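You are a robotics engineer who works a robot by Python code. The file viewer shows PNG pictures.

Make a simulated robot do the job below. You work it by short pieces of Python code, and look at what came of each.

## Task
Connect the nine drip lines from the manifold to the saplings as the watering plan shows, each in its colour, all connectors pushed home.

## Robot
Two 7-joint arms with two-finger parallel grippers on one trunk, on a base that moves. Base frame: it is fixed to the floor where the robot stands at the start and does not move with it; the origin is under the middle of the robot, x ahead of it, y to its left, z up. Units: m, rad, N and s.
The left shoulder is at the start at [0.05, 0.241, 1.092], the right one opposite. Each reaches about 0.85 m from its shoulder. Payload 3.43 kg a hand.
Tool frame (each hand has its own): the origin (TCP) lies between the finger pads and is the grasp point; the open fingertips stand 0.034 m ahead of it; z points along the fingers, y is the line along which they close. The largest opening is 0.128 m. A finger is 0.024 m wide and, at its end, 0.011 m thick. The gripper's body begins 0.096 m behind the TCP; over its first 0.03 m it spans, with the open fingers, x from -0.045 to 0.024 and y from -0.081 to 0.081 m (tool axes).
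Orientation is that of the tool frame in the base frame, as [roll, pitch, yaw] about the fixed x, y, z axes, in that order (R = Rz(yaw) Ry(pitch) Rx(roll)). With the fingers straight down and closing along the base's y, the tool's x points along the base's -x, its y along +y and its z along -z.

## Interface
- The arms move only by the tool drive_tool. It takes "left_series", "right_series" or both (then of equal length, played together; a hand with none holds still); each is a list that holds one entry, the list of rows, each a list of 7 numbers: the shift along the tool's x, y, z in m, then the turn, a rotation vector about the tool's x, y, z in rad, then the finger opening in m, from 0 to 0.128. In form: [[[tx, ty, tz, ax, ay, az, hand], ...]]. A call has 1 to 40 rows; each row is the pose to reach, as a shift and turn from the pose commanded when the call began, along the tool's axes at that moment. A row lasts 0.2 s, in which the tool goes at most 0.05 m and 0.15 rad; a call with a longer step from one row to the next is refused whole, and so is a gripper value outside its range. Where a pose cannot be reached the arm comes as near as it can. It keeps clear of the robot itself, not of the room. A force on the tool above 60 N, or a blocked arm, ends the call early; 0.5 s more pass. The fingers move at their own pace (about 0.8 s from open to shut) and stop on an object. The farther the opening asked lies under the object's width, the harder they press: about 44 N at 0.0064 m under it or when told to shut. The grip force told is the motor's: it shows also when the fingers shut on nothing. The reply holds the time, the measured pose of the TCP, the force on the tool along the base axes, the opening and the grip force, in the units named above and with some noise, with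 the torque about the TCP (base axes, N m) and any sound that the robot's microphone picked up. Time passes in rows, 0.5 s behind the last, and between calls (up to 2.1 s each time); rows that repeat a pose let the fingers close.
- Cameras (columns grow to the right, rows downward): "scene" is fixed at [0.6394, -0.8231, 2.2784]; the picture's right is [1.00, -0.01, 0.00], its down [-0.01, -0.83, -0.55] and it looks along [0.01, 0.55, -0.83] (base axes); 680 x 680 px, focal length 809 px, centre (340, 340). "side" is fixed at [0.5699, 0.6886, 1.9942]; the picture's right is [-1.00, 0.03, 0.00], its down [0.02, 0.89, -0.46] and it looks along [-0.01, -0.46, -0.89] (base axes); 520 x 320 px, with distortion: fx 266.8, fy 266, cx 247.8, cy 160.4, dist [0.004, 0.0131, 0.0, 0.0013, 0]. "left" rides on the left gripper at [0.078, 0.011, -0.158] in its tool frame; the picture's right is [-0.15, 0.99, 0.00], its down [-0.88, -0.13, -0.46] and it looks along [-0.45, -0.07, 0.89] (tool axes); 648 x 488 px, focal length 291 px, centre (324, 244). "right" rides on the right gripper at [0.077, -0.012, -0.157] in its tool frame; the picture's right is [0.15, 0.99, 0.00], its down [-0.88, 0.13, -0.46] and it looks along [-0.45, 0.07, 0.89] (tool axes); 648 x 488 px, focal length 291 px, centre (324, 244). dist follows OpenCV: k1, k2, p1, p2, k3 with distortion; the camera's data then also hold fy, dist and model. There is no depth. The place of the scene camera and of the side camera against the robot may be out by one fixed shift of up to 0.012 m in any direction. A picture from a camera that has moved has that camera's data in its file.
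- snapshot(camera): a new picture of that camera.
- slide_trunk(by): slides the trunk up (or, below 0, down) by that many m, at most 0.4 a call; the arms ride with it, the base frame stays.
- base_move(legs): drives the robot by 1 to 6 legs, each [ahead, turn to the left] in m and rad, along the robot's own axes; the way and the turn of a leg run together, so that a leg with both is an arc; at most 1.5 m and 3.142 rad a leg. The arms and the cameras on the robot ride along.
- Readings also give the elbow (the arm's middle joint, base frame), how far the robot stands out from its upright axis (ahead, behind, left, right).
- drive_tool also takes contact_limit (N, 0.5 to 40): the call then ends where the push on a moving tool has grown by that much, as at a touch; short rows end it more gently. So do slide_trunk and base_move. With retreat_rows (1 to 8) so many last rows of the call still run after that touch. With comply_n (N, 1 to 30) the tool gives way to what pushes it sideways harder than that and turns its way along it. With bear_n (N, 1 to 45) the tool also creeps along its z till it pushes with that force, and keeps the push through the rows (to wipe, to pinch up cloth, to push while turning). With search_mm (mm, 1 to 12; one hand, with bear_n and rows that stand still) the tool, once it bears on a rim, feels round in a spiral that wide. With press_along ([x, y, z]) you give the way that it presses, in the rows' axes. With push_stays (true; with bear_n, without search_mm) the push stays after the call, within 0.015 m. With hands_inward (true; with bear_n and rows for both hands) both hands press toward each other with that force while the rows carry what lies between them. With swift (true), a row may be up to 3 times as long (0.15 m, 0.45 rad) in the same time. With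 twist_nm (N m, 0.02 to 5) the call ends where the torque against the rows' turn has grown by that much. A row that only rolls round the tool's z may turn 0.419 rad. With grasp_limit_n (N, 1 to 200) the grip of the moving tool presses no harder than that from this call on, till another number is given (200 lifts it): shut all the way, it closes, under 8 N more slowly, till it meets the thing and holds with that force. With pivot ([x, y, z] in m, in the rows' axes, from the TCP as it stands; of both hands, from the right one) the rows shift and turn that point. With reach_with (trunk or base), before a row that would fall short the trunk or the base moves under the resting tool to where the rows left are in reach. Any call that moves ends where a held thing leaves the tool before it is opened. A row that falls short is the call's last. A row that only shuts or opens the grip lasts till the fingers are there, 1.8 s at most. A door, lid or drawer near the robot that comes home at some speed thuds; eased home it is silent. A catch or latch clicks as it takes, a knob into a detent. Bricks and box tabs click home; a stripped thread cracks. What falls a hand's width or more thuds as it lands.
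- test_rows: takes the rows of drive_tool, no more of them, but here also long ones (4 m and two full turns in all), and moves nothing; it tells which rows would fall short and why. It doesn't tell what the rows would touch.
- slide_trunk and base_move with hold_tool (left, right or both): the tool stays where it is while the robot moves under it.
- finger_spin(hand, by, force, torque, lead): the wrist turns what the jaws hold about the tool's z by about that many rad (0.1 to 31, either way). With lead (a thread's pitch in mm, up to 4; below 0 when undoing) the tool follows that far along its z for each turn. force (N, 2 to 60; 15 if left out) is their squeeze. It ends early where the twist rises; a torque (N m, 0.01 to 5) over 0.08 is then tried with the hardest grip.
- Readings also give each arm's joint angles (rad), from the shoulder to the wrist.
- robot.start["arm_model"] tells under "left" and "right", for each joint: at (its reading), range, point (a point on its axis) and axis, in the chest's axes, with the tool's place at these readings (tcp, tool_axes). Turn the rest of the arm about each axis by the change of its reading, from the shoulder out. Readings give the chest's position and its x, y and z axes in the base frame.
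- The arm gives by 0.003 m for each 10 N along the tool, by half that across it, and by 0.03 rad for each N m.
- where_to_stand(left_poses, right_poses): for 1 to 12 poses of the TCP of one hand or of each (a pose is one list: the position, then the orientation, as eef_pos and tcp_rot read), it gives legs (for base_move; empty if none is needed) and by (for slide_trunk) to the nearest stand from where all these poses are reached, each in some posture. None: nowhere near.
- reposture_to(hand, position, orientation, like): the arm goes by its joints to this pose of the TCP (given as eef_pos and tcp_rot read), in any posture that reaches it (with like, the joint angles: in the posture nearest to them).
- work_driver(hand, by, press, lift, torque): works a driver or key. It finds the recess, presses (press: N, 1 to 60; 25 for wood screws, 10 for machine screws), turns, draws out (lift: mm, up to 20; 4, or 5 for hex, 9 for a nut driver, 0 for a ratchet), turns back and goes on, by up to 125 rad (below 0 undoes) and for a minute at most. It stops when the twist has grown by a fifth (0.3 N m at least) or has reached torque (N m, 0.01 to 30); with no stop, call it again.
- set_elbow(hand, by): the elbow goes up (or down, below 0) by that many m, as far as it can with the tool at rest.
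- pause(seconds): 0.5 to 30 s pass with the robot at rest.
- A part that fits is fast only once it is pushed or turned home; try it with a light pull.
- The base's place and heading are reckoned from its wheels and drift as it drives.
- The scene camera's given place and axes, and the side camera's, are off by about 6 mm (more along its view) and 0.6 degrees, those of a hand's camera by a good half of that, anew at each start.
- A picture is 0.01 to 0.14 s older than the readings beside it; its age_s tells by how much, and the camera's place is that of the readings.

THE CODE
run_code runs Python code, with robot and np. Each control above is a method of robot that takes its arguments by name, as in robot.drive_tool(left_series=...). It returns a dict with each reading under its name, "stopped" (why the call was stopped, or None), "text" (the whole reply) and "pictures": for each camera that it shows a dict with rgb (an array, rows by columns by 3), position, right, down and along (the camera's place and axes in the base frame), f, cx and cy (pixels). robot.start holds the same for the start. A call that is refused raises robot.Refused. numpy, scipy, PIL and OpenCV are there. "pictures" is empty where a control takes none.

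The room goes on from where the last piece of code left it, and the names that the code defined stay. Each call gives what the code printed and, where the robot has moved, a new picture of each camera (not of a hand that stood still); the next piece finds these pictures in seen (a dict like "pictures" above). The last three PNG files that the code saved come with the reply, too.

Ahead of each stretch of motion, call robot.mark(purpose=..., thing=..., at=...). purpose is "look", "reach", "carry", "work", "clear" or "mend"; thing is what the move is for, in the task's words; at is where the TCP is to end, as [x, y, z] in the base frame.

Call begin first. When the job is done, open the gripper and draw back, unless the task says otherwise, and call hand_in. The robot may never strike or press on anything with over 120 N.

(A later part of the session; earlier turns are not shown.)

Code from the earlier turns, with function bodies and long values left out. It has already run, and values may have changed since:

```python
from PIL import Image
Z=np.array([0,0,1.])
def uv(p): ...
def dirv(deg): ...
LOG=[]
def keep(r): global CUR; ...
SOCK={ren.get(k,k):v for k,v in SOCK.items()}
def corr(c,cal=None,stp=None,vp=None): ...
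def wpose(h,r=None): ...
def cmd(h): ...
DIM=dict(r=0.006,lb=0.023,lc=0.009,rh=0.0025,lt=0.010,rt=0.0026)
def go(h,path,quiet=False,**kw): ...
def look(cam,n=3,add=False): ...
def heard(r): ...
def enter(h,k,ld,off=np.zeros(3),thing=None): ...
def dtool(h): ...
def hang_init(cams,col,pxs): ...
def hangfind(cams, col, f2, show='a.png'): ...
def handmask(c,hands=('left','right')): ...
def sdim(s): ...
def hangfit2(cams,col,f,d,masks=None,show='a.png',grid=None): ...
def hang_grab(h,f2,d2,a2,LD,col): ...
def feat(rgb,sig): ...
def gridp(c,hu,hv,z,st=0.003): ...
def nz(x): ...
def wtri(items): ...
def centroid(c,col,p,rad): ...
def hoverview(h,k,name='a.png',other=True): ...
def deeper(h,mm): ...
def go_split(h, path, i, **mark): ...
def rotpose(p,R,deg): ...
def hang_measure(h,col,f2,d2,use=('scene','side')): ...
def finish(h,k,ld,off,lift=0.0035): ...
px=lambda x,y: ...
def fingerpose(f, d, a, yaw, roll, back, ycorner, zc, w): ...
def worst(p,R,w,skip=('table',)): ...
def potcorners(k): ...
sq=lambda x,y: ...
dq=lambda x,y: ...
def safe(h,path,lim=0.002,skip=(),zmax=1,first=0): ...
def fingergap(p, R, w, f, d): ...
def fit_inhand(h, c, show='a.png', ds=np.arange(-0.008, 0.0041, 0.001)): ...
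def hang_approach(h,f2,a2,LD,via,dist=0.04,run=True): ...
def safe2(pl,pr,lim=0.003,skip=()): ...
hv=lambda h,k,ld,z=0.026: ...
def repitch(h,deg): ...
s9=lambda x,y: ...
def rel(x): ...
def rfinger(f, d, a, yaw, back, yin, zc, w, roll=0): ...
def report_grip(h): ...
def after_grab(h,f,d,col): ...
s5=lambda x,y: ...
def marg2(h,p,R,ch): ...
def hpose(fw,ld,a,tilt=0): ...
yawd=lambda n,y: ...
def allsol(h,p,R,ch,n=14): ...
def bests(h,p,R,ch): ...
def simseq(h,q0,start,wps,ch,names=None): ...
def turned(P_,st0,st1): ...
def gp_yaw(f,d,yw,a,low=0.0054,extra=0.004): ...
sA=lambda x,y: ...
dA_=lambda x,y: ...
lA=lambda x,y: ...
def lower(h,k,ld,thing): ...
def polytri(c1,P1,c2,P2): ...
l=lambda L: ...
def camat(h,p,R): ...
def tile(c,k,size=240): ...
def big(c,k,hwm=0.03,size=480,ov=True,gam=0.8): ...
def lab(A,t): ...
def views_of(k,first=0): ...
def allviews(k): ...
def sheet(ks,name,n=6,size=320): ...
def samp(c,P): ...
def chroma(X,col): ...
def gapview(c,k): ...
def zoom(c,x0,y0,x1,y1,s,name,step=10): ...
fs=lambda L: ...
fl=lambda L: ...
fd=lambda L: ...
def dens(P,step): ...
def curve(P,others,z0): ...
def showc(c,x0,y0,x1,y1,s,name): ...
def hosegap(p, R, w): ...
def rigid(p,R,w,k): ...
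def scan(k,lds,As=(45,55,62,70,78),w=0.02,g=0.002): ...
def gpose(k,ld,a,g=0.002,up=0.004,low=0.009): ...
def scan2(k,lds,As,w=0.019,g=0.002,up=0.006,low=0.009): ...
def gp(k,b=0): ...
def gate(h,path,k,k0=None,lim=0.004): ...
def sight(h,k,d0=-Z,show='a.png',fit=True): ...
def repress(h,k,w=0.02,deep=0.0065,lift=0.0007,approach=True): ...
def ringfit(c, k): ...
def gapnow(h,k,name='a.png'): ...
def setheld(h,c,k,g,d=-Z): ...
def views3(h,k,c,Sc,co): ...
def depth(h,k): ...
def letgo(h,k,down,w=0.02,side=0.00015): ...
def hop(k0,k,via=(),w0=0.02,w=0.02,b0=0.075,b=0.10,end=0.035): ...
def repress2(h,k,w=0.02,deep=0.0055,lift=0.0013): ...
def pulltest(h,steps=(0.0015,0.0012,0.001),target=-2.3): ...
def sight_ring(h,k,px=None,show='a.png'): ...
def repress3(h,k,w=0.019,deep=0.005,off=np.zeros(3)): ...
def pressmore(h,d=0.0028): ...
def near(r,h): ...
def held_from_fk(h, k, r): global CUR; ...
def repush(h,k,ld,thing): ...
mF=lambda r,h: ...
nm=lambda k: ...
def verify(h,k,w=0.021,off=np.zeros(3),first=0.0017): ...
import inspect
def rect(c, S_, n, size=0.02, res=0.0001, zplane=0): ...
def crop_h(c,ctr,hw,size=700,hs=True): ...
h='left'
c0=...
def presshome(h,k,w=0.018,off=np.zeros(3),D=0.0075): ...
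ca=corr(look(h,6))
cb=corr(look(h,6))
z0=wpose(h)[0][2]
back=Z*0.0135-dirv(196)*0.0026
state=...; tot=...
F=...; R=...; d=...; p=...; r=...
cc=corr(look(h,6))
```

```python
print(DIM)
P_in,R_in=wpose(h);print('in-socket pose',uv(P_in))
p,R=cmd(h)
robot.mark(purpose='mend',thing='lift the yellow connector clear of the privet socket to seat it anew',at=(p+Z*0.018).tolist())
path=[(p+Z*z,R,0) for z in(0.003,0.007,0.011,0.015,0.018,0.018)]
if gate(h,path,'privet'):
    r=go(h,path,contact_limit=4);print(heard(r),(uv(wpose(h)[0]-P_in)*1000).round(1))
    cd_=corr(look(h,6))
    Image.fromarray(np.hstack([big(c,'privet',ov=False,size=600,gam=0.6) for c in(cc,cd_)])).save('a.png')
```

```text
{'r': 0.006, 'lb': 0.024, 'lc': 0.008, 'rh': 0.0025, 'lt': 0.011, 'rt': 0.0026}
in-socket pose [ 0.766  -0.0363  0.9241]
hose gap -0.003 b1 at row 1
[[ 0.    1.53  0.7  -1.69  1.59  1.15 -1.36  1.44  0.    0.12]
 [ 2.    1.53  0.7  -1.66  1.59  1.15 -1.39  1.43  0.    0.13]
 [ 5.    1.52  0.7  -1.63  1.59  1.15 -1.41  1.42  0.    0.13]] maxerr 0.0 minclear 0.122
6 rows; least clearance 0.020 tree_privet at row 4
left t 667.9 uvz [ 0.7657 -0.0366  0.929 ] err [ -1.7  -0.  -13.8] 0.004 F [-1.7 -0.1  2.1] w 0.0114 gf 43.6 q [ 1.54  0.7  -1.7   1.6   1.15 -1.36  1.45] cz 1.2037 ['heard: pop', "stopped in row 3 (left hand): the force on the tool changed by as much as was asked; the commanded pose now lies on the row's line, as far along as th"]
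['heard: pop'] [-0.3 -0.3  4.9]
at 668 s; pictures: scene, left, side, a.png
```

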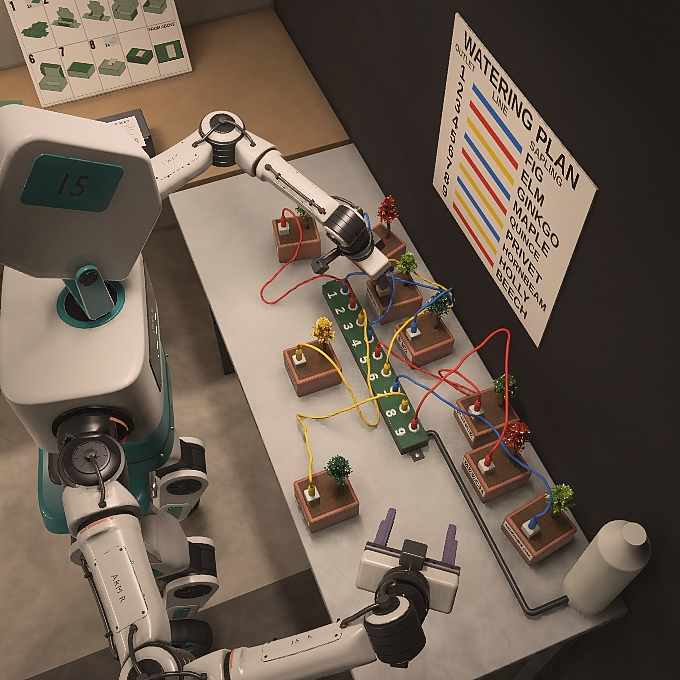

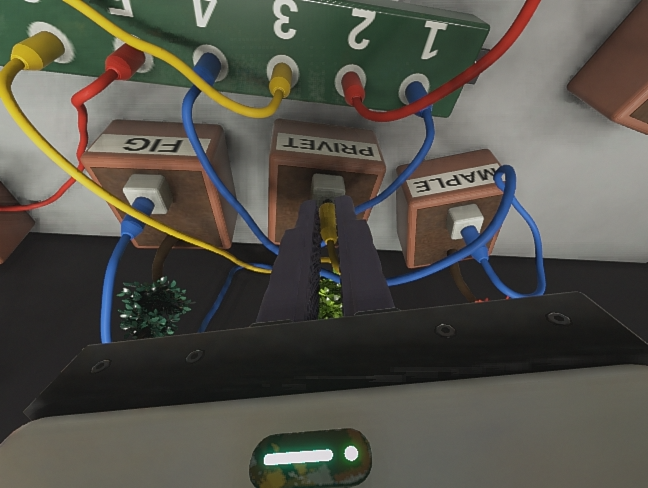

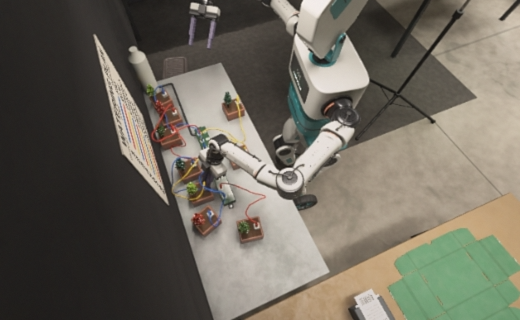

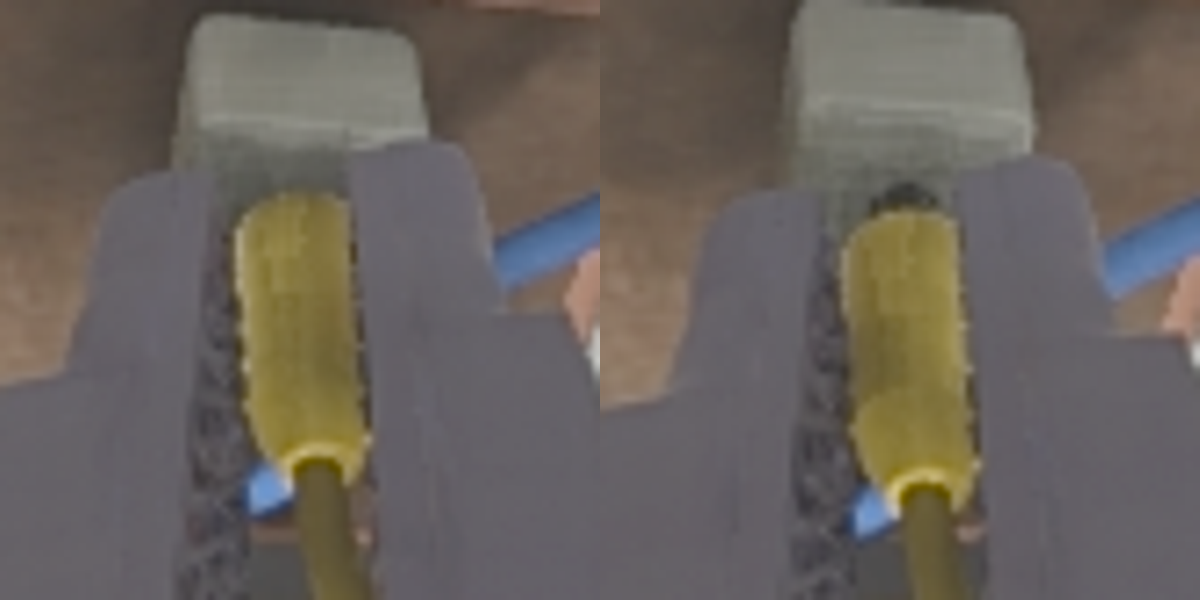

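```python
def nearest(p):
    k=min(SOCK,key=lambda k:np.linalg.norm((SOCK[k]-p)[:2]));return k,np.linalg.norm((SOCK[k]-p)[:2])
def wp(r,h):
    return np.array(r[h+'_eef_pos'])
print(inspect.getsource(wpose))
for i,r in enumerate(LOG):
    if 'left_eef_pos' not in r: continue
    hd=heard(r);s=''
    for hh in('left','right'):
        if 0.008<r[hh+'_gripper_width']<0.0135 and r[hh+'_finger_force']>10:
            p=wp(r,hh);F=r.get(hh+'_mean force',r[hh+'_contact_force'])
            s+=' %s (%.3f %.3f) z %.4f Fz %5.1f |'%(hh[0],p[0],p[1],p[2],F[2])
    if s or hd: print(i,r['time_s'],s,hd,'STOP' if r['stopped'] else '')
```

```text
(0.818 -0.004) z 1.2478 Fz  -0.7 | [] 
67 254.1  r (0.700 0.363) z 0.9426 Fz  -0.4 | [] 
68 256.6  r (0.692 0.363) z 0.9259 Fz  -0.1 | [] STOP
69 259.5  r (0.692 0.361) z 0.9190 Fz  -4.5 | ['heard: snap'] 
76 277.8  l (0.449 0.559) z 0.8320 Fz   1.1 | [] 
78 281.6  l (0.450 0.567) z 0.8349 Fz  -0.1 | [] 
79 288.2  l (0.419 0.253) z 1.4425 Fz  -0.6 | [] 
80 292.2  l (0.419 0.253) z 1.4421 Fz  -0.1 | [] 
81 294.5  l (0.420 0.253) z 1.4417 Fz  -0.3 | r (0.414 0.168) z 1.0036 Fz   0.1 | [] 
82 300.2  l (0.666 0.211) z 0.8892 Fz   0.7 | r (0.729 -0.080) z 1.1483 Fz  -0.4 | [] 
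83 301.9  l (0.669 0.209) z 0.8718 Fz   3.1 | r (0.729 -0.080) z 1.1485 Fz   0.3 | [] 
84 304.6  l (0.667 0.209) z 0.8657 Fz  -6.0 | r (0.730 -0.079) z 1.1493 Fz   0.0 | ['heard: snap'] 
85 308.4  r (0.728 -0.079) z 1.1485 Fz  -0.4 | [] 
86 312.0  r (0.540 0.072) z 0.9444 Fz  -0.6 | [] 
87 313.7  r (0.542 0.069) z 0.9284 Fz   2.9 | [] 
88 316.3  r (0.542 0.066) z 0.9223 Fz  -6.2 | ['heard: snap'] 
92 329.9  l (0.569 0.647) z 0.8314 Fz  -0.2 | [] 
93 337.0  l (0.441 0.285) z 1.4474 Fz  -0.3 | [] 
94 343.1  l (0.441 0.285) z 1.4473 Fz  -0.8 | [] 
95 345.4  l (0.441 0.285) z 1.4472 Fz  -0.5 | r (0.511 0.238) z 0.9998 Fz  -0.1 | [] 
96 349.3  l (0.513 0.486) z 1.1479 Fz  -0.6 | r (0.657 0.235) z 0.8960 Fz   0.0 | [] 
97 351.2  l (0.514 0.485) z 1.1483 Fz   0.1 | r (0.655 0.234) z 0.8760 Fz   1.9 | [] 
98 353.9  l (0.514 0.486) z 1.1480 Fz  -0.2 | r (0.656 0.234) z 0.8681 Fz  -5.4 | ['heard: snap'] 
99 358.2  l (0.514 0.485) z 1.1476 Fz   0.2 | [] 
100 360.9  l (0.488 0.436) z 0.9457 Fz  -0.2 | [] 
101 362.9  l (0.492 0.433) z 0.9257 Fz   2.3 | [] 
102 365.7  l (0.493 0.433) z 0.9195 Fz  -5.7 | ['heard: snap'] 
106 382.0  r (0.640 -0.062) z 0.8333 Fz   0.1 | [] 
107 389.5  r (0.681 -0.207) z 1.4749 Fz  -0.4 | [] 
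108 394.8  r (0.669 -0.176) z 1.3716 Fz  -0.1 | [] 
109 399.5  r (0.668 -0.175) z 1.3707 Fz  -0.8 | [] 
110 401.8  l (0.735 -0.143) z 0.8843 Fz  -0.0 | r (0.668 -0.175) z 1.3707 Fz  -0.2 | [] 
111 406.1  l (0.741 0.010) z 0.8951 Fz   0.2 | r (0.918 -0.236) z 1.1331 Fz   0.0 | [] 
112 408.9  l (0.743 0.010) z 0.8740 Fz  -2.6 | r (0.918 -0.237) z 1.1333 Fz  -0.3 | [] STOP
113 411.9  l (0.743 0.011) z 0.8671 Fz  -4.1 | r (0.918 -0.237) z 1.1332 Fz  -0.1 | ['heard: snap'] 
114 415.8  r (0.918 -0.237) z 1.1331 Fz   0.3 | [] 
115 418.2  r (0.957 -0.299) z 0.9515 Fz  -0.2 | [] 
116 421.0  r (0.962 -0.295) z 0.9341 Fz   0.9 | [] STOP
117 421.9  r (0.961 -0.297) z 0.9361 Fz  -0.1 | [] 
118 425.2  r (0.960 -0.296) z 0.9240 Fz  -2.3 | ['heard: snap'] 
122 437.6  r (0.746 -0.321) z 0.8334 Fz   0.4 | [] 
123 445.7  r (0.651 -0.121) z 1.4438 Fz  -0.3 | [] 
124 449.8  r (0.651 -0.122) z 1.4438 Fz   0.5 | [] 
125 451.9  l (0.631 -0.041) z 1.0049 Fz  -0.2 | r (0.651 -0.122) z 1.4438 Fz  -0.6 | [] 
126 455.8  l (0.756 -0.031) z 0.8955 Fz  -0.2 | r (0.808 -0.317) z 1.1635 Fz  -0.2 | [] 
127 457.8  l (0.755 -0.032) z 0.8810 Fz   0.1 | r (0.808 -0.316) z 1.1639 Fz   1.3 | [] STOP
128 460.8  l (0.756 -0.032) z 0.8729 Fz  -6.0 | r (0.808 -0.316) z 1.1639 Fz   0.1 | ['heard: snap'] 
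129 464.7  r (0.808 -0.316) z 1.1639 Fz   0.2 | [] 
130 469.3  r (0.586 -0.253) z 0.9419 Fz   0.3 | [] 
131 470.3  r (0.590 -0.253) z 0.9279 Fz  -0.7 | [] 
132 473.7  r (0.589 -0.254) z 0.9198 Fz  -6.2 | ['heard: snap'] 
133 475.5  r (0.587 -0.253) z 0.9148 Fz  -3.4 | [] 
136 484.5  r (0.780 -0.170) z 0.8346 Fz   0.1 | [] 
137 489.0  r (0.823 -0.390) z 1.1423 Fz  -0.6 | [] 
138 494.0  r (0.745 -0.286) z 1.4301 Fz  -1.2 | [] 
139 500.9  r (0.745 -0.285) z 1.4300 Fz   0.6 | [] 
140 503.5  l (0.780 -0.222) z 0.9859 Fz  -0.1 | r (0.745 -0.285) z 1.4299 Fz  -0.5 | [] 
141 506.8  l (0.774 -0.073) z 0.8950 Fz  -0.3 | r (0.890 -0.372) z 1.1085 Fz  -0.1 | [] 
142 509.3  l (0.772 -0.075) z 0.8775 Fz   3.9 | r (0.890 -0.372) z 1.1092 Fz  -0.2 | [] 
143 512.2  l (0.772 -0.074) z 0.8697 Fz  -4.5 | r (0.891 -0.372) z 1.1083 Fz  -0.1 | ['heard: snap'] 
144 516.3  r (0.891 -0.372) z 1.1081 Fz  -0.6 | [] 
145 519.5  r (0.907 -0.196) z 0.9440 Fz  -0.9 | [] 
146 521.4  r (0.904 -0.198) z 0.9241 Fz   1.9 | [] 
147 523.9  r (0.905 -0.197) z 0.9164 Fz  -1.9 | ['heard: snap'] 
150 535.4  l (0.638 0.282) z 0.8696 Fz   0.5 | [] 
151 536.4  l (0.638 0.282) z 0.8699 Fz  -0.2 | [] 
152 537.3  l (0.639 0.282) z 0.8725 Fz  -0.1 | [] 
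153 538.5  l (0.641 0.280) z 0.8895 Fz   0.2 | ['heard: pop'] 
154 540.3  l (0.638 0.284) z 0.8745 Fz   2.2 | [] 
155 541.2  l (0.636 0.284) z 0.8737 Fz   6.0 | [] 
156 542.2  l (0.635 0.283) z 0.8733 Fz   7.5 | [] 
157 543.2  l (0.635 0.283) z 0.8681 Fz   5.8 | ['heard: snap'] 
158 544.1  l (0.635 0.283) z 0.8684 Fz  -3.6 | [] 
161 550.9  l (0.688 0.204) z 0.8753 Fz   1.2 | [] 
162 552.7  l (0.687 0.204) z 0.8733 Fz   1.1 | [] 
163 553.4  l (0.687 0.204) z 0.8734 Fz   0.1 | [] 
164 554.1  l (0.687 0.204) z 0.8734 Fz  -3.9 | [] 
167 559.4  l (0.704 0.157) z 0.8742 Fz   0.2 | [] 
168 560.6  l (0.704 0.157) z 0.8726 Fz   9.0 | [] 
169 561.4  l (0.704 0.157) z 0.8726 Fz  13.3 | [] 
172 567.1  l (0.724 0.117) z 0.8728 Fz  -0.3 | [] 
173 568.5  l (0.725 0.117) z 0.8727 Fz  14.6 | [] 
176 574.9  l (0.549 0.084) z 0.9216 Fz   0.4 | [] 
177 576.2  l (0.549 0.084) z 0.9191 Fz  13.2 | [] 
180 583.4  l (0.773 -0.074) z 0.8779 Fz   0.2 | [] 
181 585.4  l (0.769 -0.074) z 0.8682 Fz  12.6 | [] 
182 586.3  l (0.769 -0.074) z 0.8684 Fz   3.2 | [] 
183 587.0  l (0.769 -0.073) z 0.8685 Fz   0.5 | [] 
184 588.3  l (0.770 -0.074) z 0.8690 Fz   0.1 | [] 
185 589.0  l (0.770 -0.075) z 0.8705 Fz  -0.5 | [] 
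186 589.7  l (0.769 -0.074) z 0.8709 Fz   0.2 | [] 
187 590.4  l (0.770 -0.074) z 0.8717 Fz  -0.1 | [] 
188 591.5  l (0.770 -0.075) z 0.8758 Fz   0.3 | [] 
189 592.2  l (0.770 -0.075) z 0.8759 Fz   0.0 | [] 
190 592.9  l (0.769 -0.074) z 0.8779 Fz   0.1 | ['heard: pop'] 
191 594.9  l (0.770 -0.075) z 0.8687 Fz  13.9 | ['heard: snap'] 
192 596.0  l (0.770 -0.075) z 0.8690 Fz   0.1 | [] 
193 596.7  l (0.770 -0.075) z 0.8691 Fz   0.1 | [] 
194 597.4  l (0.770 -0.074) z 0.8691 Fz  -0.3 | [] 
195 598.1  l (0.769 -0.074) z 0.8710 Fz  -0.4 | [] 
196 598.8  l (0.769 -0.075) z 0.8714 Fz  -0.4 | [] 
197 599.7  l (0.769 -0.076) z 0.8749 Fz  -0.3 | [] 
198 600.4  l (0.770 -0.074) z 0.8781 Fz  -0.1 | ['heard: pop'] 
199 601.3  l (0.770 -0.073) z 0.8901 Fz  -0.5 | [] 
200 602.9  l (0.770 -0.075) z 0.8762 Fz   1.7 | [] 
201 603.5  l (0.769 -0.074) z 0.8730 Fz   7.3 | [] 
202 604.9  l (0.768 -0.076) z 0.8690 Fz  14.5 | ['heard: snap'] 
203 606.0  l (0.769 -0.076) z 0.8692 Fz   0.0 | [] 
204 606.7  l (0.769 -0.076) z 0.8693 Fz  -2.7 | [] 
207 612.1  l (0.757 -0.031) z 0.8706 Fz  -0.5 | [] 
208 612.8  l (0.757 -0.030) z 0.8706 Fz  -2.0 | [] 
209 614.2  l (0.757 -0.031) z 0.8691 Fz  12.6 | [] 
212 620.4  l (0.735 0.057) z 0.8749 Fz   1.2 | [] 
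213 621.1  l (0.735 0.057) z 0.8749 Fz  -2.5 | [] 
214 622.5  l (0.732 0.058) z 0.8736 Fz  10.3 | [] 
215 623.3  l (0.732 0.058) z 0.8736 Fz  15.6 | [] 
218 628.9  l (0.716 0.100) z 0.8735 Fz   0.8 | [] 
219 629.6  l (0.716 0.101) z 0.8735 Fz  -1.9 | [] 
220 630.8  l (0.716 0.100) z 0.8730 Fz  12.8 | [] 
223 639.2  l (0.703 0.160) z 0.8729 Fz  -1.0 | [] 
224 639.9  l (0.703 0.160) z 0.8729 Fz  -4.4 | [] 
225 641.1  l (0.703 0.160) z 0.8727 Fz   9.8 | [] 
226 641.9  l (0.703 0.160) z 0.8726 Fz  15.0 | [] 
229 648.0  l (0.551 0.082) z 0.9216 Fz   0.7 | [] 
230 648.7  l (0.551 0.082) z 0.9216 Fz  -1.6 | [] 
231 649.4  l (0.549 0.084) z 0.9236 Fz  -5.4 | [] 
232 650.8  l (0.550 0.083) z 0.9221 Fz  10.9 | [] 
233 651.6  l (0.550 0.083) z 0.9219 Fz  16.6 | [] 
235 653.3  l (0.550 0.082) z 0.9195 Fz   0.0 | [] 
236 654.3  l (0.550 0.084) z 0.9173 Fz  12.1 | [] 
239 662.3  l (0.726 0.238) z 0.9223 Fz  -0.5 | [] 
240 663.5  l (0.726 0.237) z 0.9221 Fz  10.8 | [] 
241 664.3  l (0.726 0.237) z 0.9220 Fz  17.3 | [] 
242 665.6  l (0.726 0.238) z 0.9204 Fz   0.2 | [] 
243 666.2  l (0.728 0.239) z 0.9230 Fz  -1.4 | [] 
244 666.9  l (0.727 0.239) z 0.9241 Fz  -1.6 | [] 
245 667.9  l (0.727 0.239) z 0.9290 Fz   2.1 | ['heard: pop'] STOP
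at 668 s; pictures: none, as the robot has not moved
```

```python
for i,r in enumerate(LOG[:70]):
    if 'left_eef_pos' not in r: continue
    hd=heard(r);s=''
    for hh in('left','right'):
        if 0.008<r[hh+'_gripper_width']<0.0135 and r[hh+'_finger_force']>10 and r[hh+'_eef_pos'][2]<0.95:
            p=wp(r,hh);F=r.get(hh+'_mean force',r[hh+'_contact_force'])
            s+=' %s (%.3f %.3f) z %.4f Fz %5.1f |'%(hh[0],p[0],p[1],p[2],F[2])
    if hd or (s and abs(F[2])>1.5): print(i,r['time_s'],s,hd,'STOP' if r['stopped'] else '')
import linecache
ks=[k for k in linecache.cache if not k.startswith('/')]
print(len(ks),ks[:5],ks[-3:])
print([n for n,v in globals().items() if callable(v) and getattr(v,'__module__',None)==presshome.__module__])
```

```text
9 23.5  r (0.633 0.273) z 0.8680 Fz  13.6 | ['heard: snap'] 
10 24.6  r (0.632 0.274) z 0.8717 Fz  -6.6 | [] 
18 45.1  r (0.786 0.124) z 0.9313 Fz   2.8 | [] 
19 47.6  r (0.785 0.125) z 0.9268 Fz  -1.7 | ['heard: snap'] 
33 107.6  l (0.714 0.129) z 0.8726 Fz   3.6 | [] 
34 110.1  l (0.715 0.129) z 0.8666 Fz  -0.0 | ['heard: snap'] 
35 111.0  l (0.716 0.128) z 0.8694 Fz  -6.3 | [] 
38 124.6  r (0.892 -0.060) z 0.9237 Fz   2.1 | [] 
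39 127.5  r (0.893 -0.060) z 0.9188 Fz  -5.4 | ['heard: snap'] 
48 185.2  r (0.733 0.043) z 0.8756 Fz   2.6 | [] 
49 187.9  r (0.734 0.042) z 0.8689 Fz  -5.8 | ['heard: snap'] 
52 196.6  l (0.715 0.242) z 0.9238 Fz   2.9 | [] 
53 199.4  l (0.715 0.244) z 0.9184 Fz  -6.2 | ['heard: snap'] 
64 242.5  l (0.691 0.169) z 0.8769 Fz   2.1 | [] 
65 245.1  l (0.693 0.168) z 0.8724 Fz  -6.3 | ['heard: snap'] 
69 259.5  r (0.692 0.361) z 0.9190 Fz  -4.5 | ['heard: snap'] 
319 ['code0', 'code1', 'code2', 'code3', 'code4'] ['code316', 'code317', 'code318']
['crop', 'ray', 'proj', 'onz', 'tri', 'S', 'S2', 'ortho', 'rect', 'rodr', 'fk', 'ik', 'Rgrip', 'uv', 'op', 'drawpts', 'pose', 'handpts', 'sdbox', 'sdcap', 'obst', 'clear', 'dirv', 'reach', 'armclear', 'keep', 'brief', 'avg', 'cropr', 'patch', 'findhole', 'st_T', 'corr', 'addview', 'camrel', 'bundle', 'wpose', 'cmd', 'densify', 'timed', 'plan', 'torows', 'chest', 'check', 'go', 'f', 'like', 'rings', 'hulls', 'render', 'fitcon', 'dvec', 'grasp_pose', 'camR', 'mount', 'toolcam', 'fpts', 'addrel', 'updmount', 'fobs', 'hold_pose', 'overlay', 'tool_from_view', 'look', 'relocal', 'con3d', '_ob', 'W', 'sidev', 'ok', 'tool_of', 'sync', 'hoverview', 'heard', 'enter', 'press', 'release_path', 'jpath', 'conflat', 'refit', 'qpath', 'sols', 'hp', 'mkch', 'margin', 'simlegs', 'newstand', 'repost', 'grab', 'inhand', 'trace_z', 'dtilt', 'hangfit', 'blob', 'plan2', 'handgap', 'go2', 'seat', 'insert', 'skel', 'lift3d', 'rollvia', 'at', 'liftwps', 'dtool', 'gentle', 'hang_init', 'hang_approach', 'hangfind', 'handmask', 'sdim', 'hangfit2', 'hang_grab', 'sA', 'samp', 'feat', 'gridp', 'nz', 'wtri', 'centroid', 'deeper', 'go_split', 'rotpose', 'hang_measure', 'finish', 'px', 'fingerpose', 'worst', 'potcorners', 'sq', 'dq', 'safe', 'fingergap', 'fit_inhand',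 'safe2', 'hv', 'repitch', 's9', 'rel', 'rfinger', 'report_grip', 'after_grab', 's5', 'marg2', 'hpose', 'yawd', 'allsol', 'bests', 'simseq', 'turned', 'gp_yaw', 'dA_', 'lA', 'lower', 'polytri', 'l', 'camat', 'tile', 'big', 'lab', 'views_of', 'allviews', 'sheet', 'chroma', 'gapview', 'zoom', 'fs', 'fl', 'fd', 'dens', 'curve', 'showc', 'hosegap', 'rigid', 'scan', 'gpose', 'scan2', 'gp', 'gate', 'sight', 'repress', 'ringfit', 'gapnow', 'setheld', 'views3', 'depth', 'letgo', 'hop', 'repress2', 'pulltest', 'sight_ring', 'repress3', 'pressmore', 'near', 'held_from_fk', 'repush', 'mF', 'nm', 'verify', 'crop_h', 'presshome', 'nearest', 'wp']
at 668 s; pictures: none, as the robot has not moved
```

```python
for i in (157,158,163,164,203,204,207,208,209,212,213,218,219,223,224,229,230,231,242,243,244,245):
    r=LOG[i];print(i,uv(np.array(r.get('left_mean force',r['left_contact_force']))).round(1),r['left_ft_torque'],r['left_eef_pos'][2])
cin=corr(look(h,6))
p,R=cmd(h);print(uv(p),uv(wpose(h)[0]))
path=[(p+Z*z,R,0) for z in(0.005,0.010,0.013)]
if gate(h,path,'privet'):
    r=go(h,path);print(heard(r),(uv(wpose(h)[0]-P_in)*1000).round(1))
    ch_=corr(look(h,6))
    Image.fromarray(np.hstack([big(c,'privet',ov=False,size=600,gam=0.6) for c in(cin,ch_)])).save('a.png')
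```

```text
157 [ 1.2 -1.7  5.8] [-0.12, -0.21, -0.01] 0.8681
158 [ 4.2 -3.8 -3.6] [-0.06, -0.12, -0.01] 0.8684
163 [-3.4  3.   0.2] [0.01, 0.23, -0.07] 0.8734
164 [-2.2  2.2 -3.9] [0.09, 0.13, -0.02] 0.8734
203 [-0.3 -1.5  0. ] [-0.06, -0.01, -0.02] 0.8692
204 [-0.3 -1.3 -2.7] [-0.07, 0.03, -0.05] 0.8693
207 [ 0.1 -2.3 -0.5] [-0.06, -0.04, -0.02] 0.8706
208 [-0.3 -2.5 -2. ] [-0.11, 0.01, -0.06] 0.8706
209 [-1.9 -0.1 12.6] [0.05, -0.08, -0.02] 0.8691
212 [ 0.  -1.1  1.2] [-0.02, -0.02, -0.01] 0.8749
213 [ 0.2 -1.8 -2.5] [-0.13, 0.0, 0.02] 0.8749
218 [ 0.2 -0.2  0.8] [0.0, 0.01, -0.04] 0.8735
219 [ 0.1 -2.  -1.9] [-0.09, 0.01, -0.05] 0.8735
223 [ 0.6  0.2 -1. ] [-0.01, -0.06, -0.01] 0.8729
224 [ 0.7 -1.  -4.4] [0.05, -0.03, 0.02] 0.8729
229 [-1.4 -0.3  0.7] [-0.07, 0.01, 0.0] 0.9216
230 [-2.4 -1.6 -1.6] [-0.09, 0.1, -0.06] 0.9216
231 [-0.2 -0.8 -5.4] [0.08, 0.07, 0.02] 0.9236
242 [-0.6 -1.   0.2] [-0.06, 0.11, 0.03] 0.9204
243 [-0.4 -0.6 -1.4] [-0.08, 0.07, 0.01] 0.923
244 [-0.3  0.5 -1.6] [-0.02, 0.04, -0.02] 0.9241
245 [-1.7 -0.1  2.1] [-0.04, 0.02, 0.03] 0.929
[ 0.7657 -0.0366  0.929 ] [ 0.7657 -0.0366  0.929 ]
hose gap -0.003 b1 at row 0
[[ 0.    1.54  0.7  -1.68  1.6   1.15 -1.37  1.44  0.    0.13]
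 [ 1.    1.54  0.7  -1.67  1.6   1.15 -1.39  1.44  0.    0.13]
 [ 2.    1.54  0.7  -1.66  1.6   1.15 -1.4   1.43  0.    0.13]] maxerr 0.0 minclear 0.126
3 rows; least clearance 0.022 tree_privet at row 2
left t 668.8 uvz [ 0.7649 -0.0364  0.9399] err [-0.8  0.2 -2.1] 0.002 F [0.4 0.6 0.8] w 0.0114 gf 43.8 q [ 1.56  0.7  -1.69  1.61  1.17 -1.38  1.44] cz 1.2036 []
[] [-1.1 -0.1 15.8]
at 669 s; pictures: scene, left, side, a.png
```

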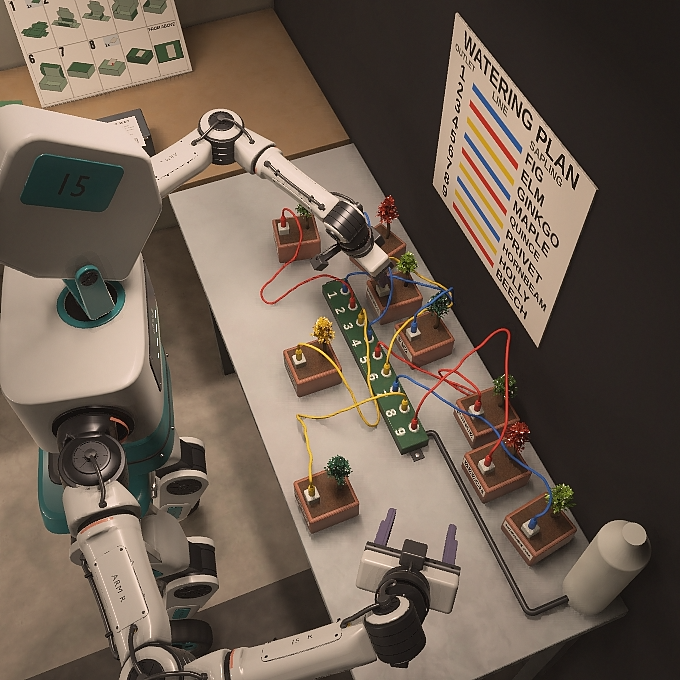

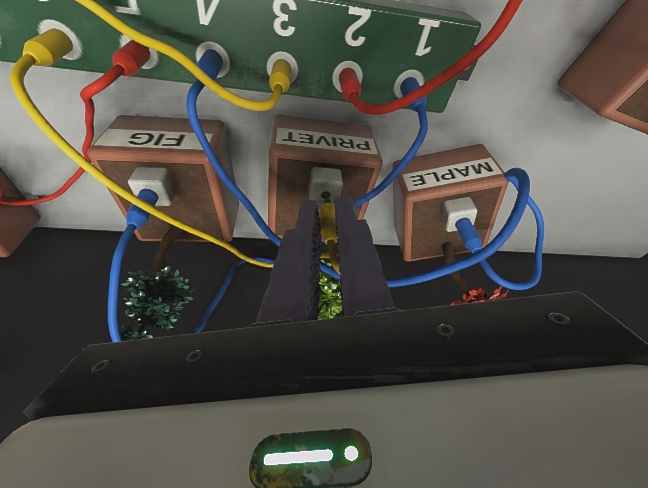

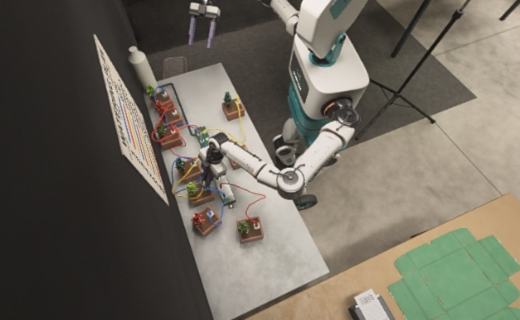

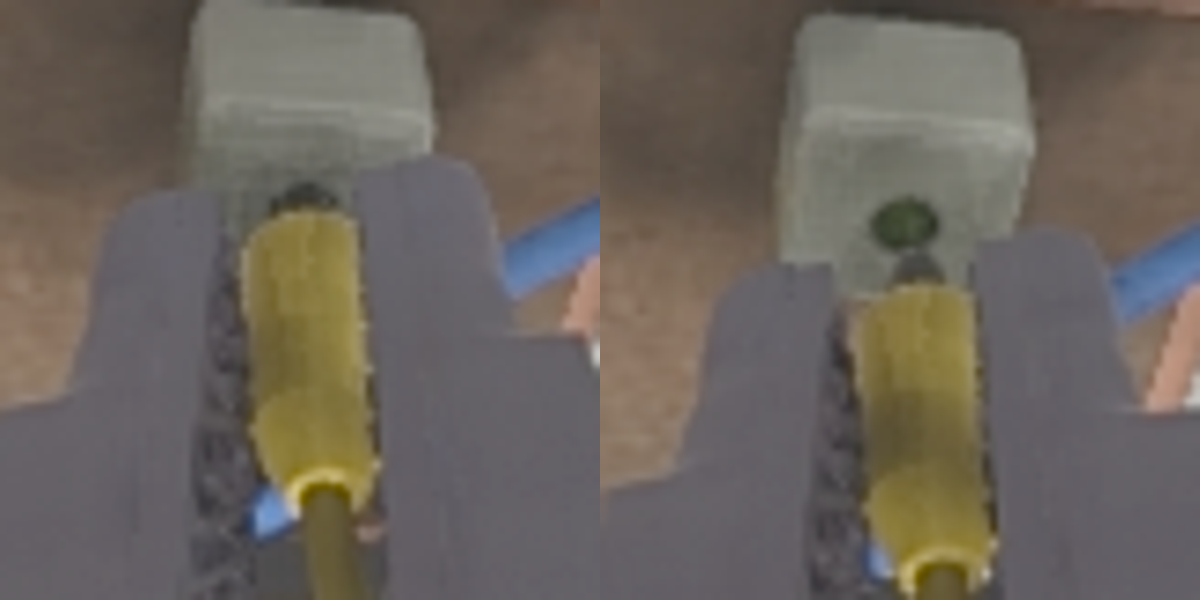

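```python
def lightpull(h,k,first,target=-2.6):
    # first: shift that takes the press off; then small steps up
    z0=wpose(h)[0][2];p,R=cmd(h);n=max(1,int(np.ceil(np.linalg.norm(first)/0.005)))
    r=go(h,[(p+first*s,R,0) for s in list(np.linspace(0,1,n+1)[1:])+[1,1]],quiet=True);tot=0
    for i in range(7):
        F=mF(r,h);dz=wpose(h)[0][2]-z0;print('step',i,F.round(1),'rose %.1f'%(dz*1000),heard(r))
        if F[2]<target: return 'holds',tot,F
        if dz>0.0018: return 'free',tot,F
        s=float(np.clip((F[2]-target+0.6)*0.00045,0.0007,0.002));p,R=cmd(h);Fb=np.array(r.get(h+'_mean force',r[h+'_contact_force']))
        r=go(h,[(p+Z*s+Fb*[1,1,0]*0.00008,R,0)]*3,quiet=True);tot+=s
    return 'unsure',tot,F
p,R=cmd(h);p=p-ch_['right']*0.0005
robot.mark(purpose='work',thing='press the yellow connector into the privet socket',at=(p-Z*0.021).tolist())
r=go(h,[(p-Z*z,R,0) for z in(0.004,0.008,0.010,0.012,0.014)],contact_limit=5)
print(heard(r),(uv(wpose(h)[0]-P_in)*1000).round(1))
if not r['stopped'] and r[h+'_contact_force'][2]<4.5:
    p,R=cmd(h);d=-Z*0.0175+dirv(196)*0.002
    r=go(h,[(p+d*s,R,0) for s in(0.17,0.34,0.5,0.67,0.84,1,1,1)],contact_limit=30);print(mF(r,h).round(1),heard(r),(uv(wpose(h)[0]-P_in)*1000).round(1))
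```

```text
left t 670.3 uvz [ 0.765  -0.0381  0.9271] err [-0.8 -1.1 -0.9] 0.002 F [-0.6  1.2  3.6] w 0.0113 gf 44.5 q [ 1.53  0.7  -1.7   1.6   1.14 -1.36  1.45] cz 1.2036 []
[] [-1.  -1.9  3. ]
left t 672.1 uvz [ 0.7629 -0.0378  0.9207] err [-0.9 -0.2 10.2] 0.023 F [-1.6  3.5 22.1] w 0.0113 gf 44.1 q [ 1.51  0.7  -1.7   1.61  1.11 -1.35  1.48] cz 1.2025 ['heard: snap']
[-1.4  3.5 22.3] ['heard: snap'] [-3.  -1.5 -3.4]
at 672 s; pictures: scene, left, side
```

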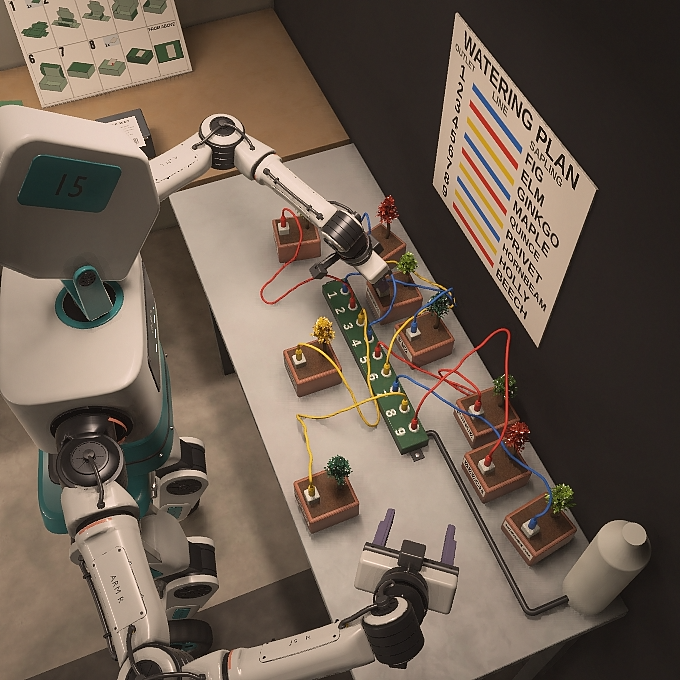

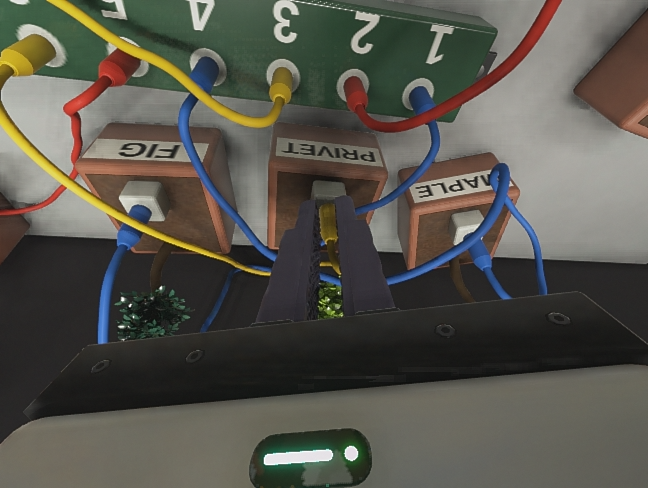

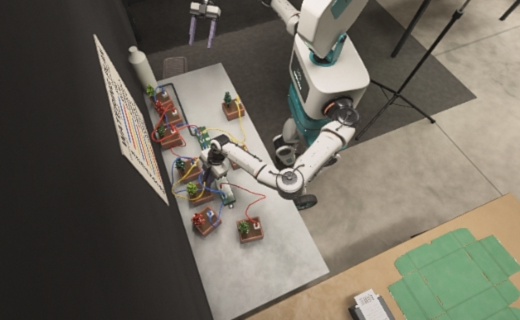

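```python
robot.mark(purpose='work',thing='light pull on the connector at the privet, then press it home',at=wpose(h)[0].tolist())
print(lightpull(h,'privet',Z*0.011-dirv(196)*0.002+dirv(90)*0.0003))
```

```text
step 0 [1.3 0.  2.8] rose -1.0 []
step 1 [ 2.7 -0.5  0.2] rose -0.9 []
step 2 [ 1.1 -0.4 -1.5] rose -0.9 []
step 3 [ 0.1 -0.6 -4.8] rose -0.8 []
('holds', 0.004304, array([ 0.1441, -0.6015, -4.84  ]))
at 675 s; pictures: scene, side
```

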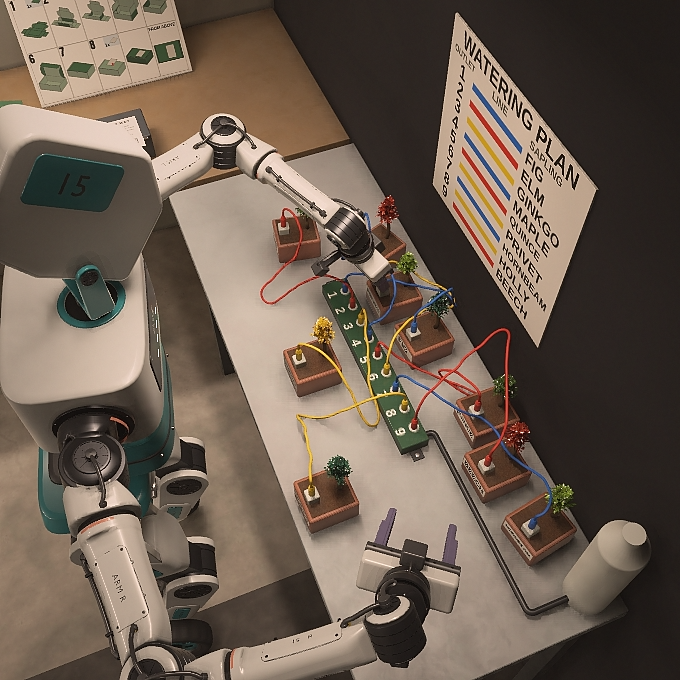

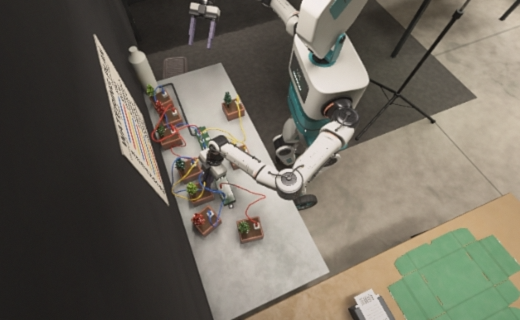

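```python
print(uv(wpose(h)[0]))
p,R=cmd(h);d=-Z*0.0105+dirv(196)*0.0015
r=go(h,[(p+d*s,R,0) for s in(0.4,0.8,1,1)],contact_limit=25);print(mF(r,h).round(1))
print(letgo(h,'privet',-0.002,w=0.019))
ce=corr(look(h,6))
Image.fromarray(np.hstack([big(c,'privet',ov=False,size=600,gam=0.6) for c in(c0,ce)])).save('a.png')
Image.fromarray(np.hstack([rect(c,SOCK['privet'],dirv(185),0.025) for c in(c0,ce)])).save('b.png')
```

```text
[ 0.7651 -0.0372  0.9199]
left t 676.3 uvz [ 0.7643 -0.0376  0.9195] err [-0.4 -0.3  4.2] 0.015 F [ 0.3  3.1 13.2] w 0.0113 gf 44.0 q [ 1.51  0.7  -1.69  1.6   1.12 -1.36  1.47] cz 1.2033 []
[ 0.3  3.1 13.2]
left t 677.5 uvz [ 0.7631 -0.0376  0.9137] err [-1.6 -0.8 -3.6] 0.006 F [-1.1 -0.2 -0.1] w 0.0187 gf 0.0 q [ 1.5   0.7  -1.69  1.6   1.12 -1.35  1.46] cz 1.203 []
True
at 678 s; pictures: scene, left, side, a.png, b.png
```

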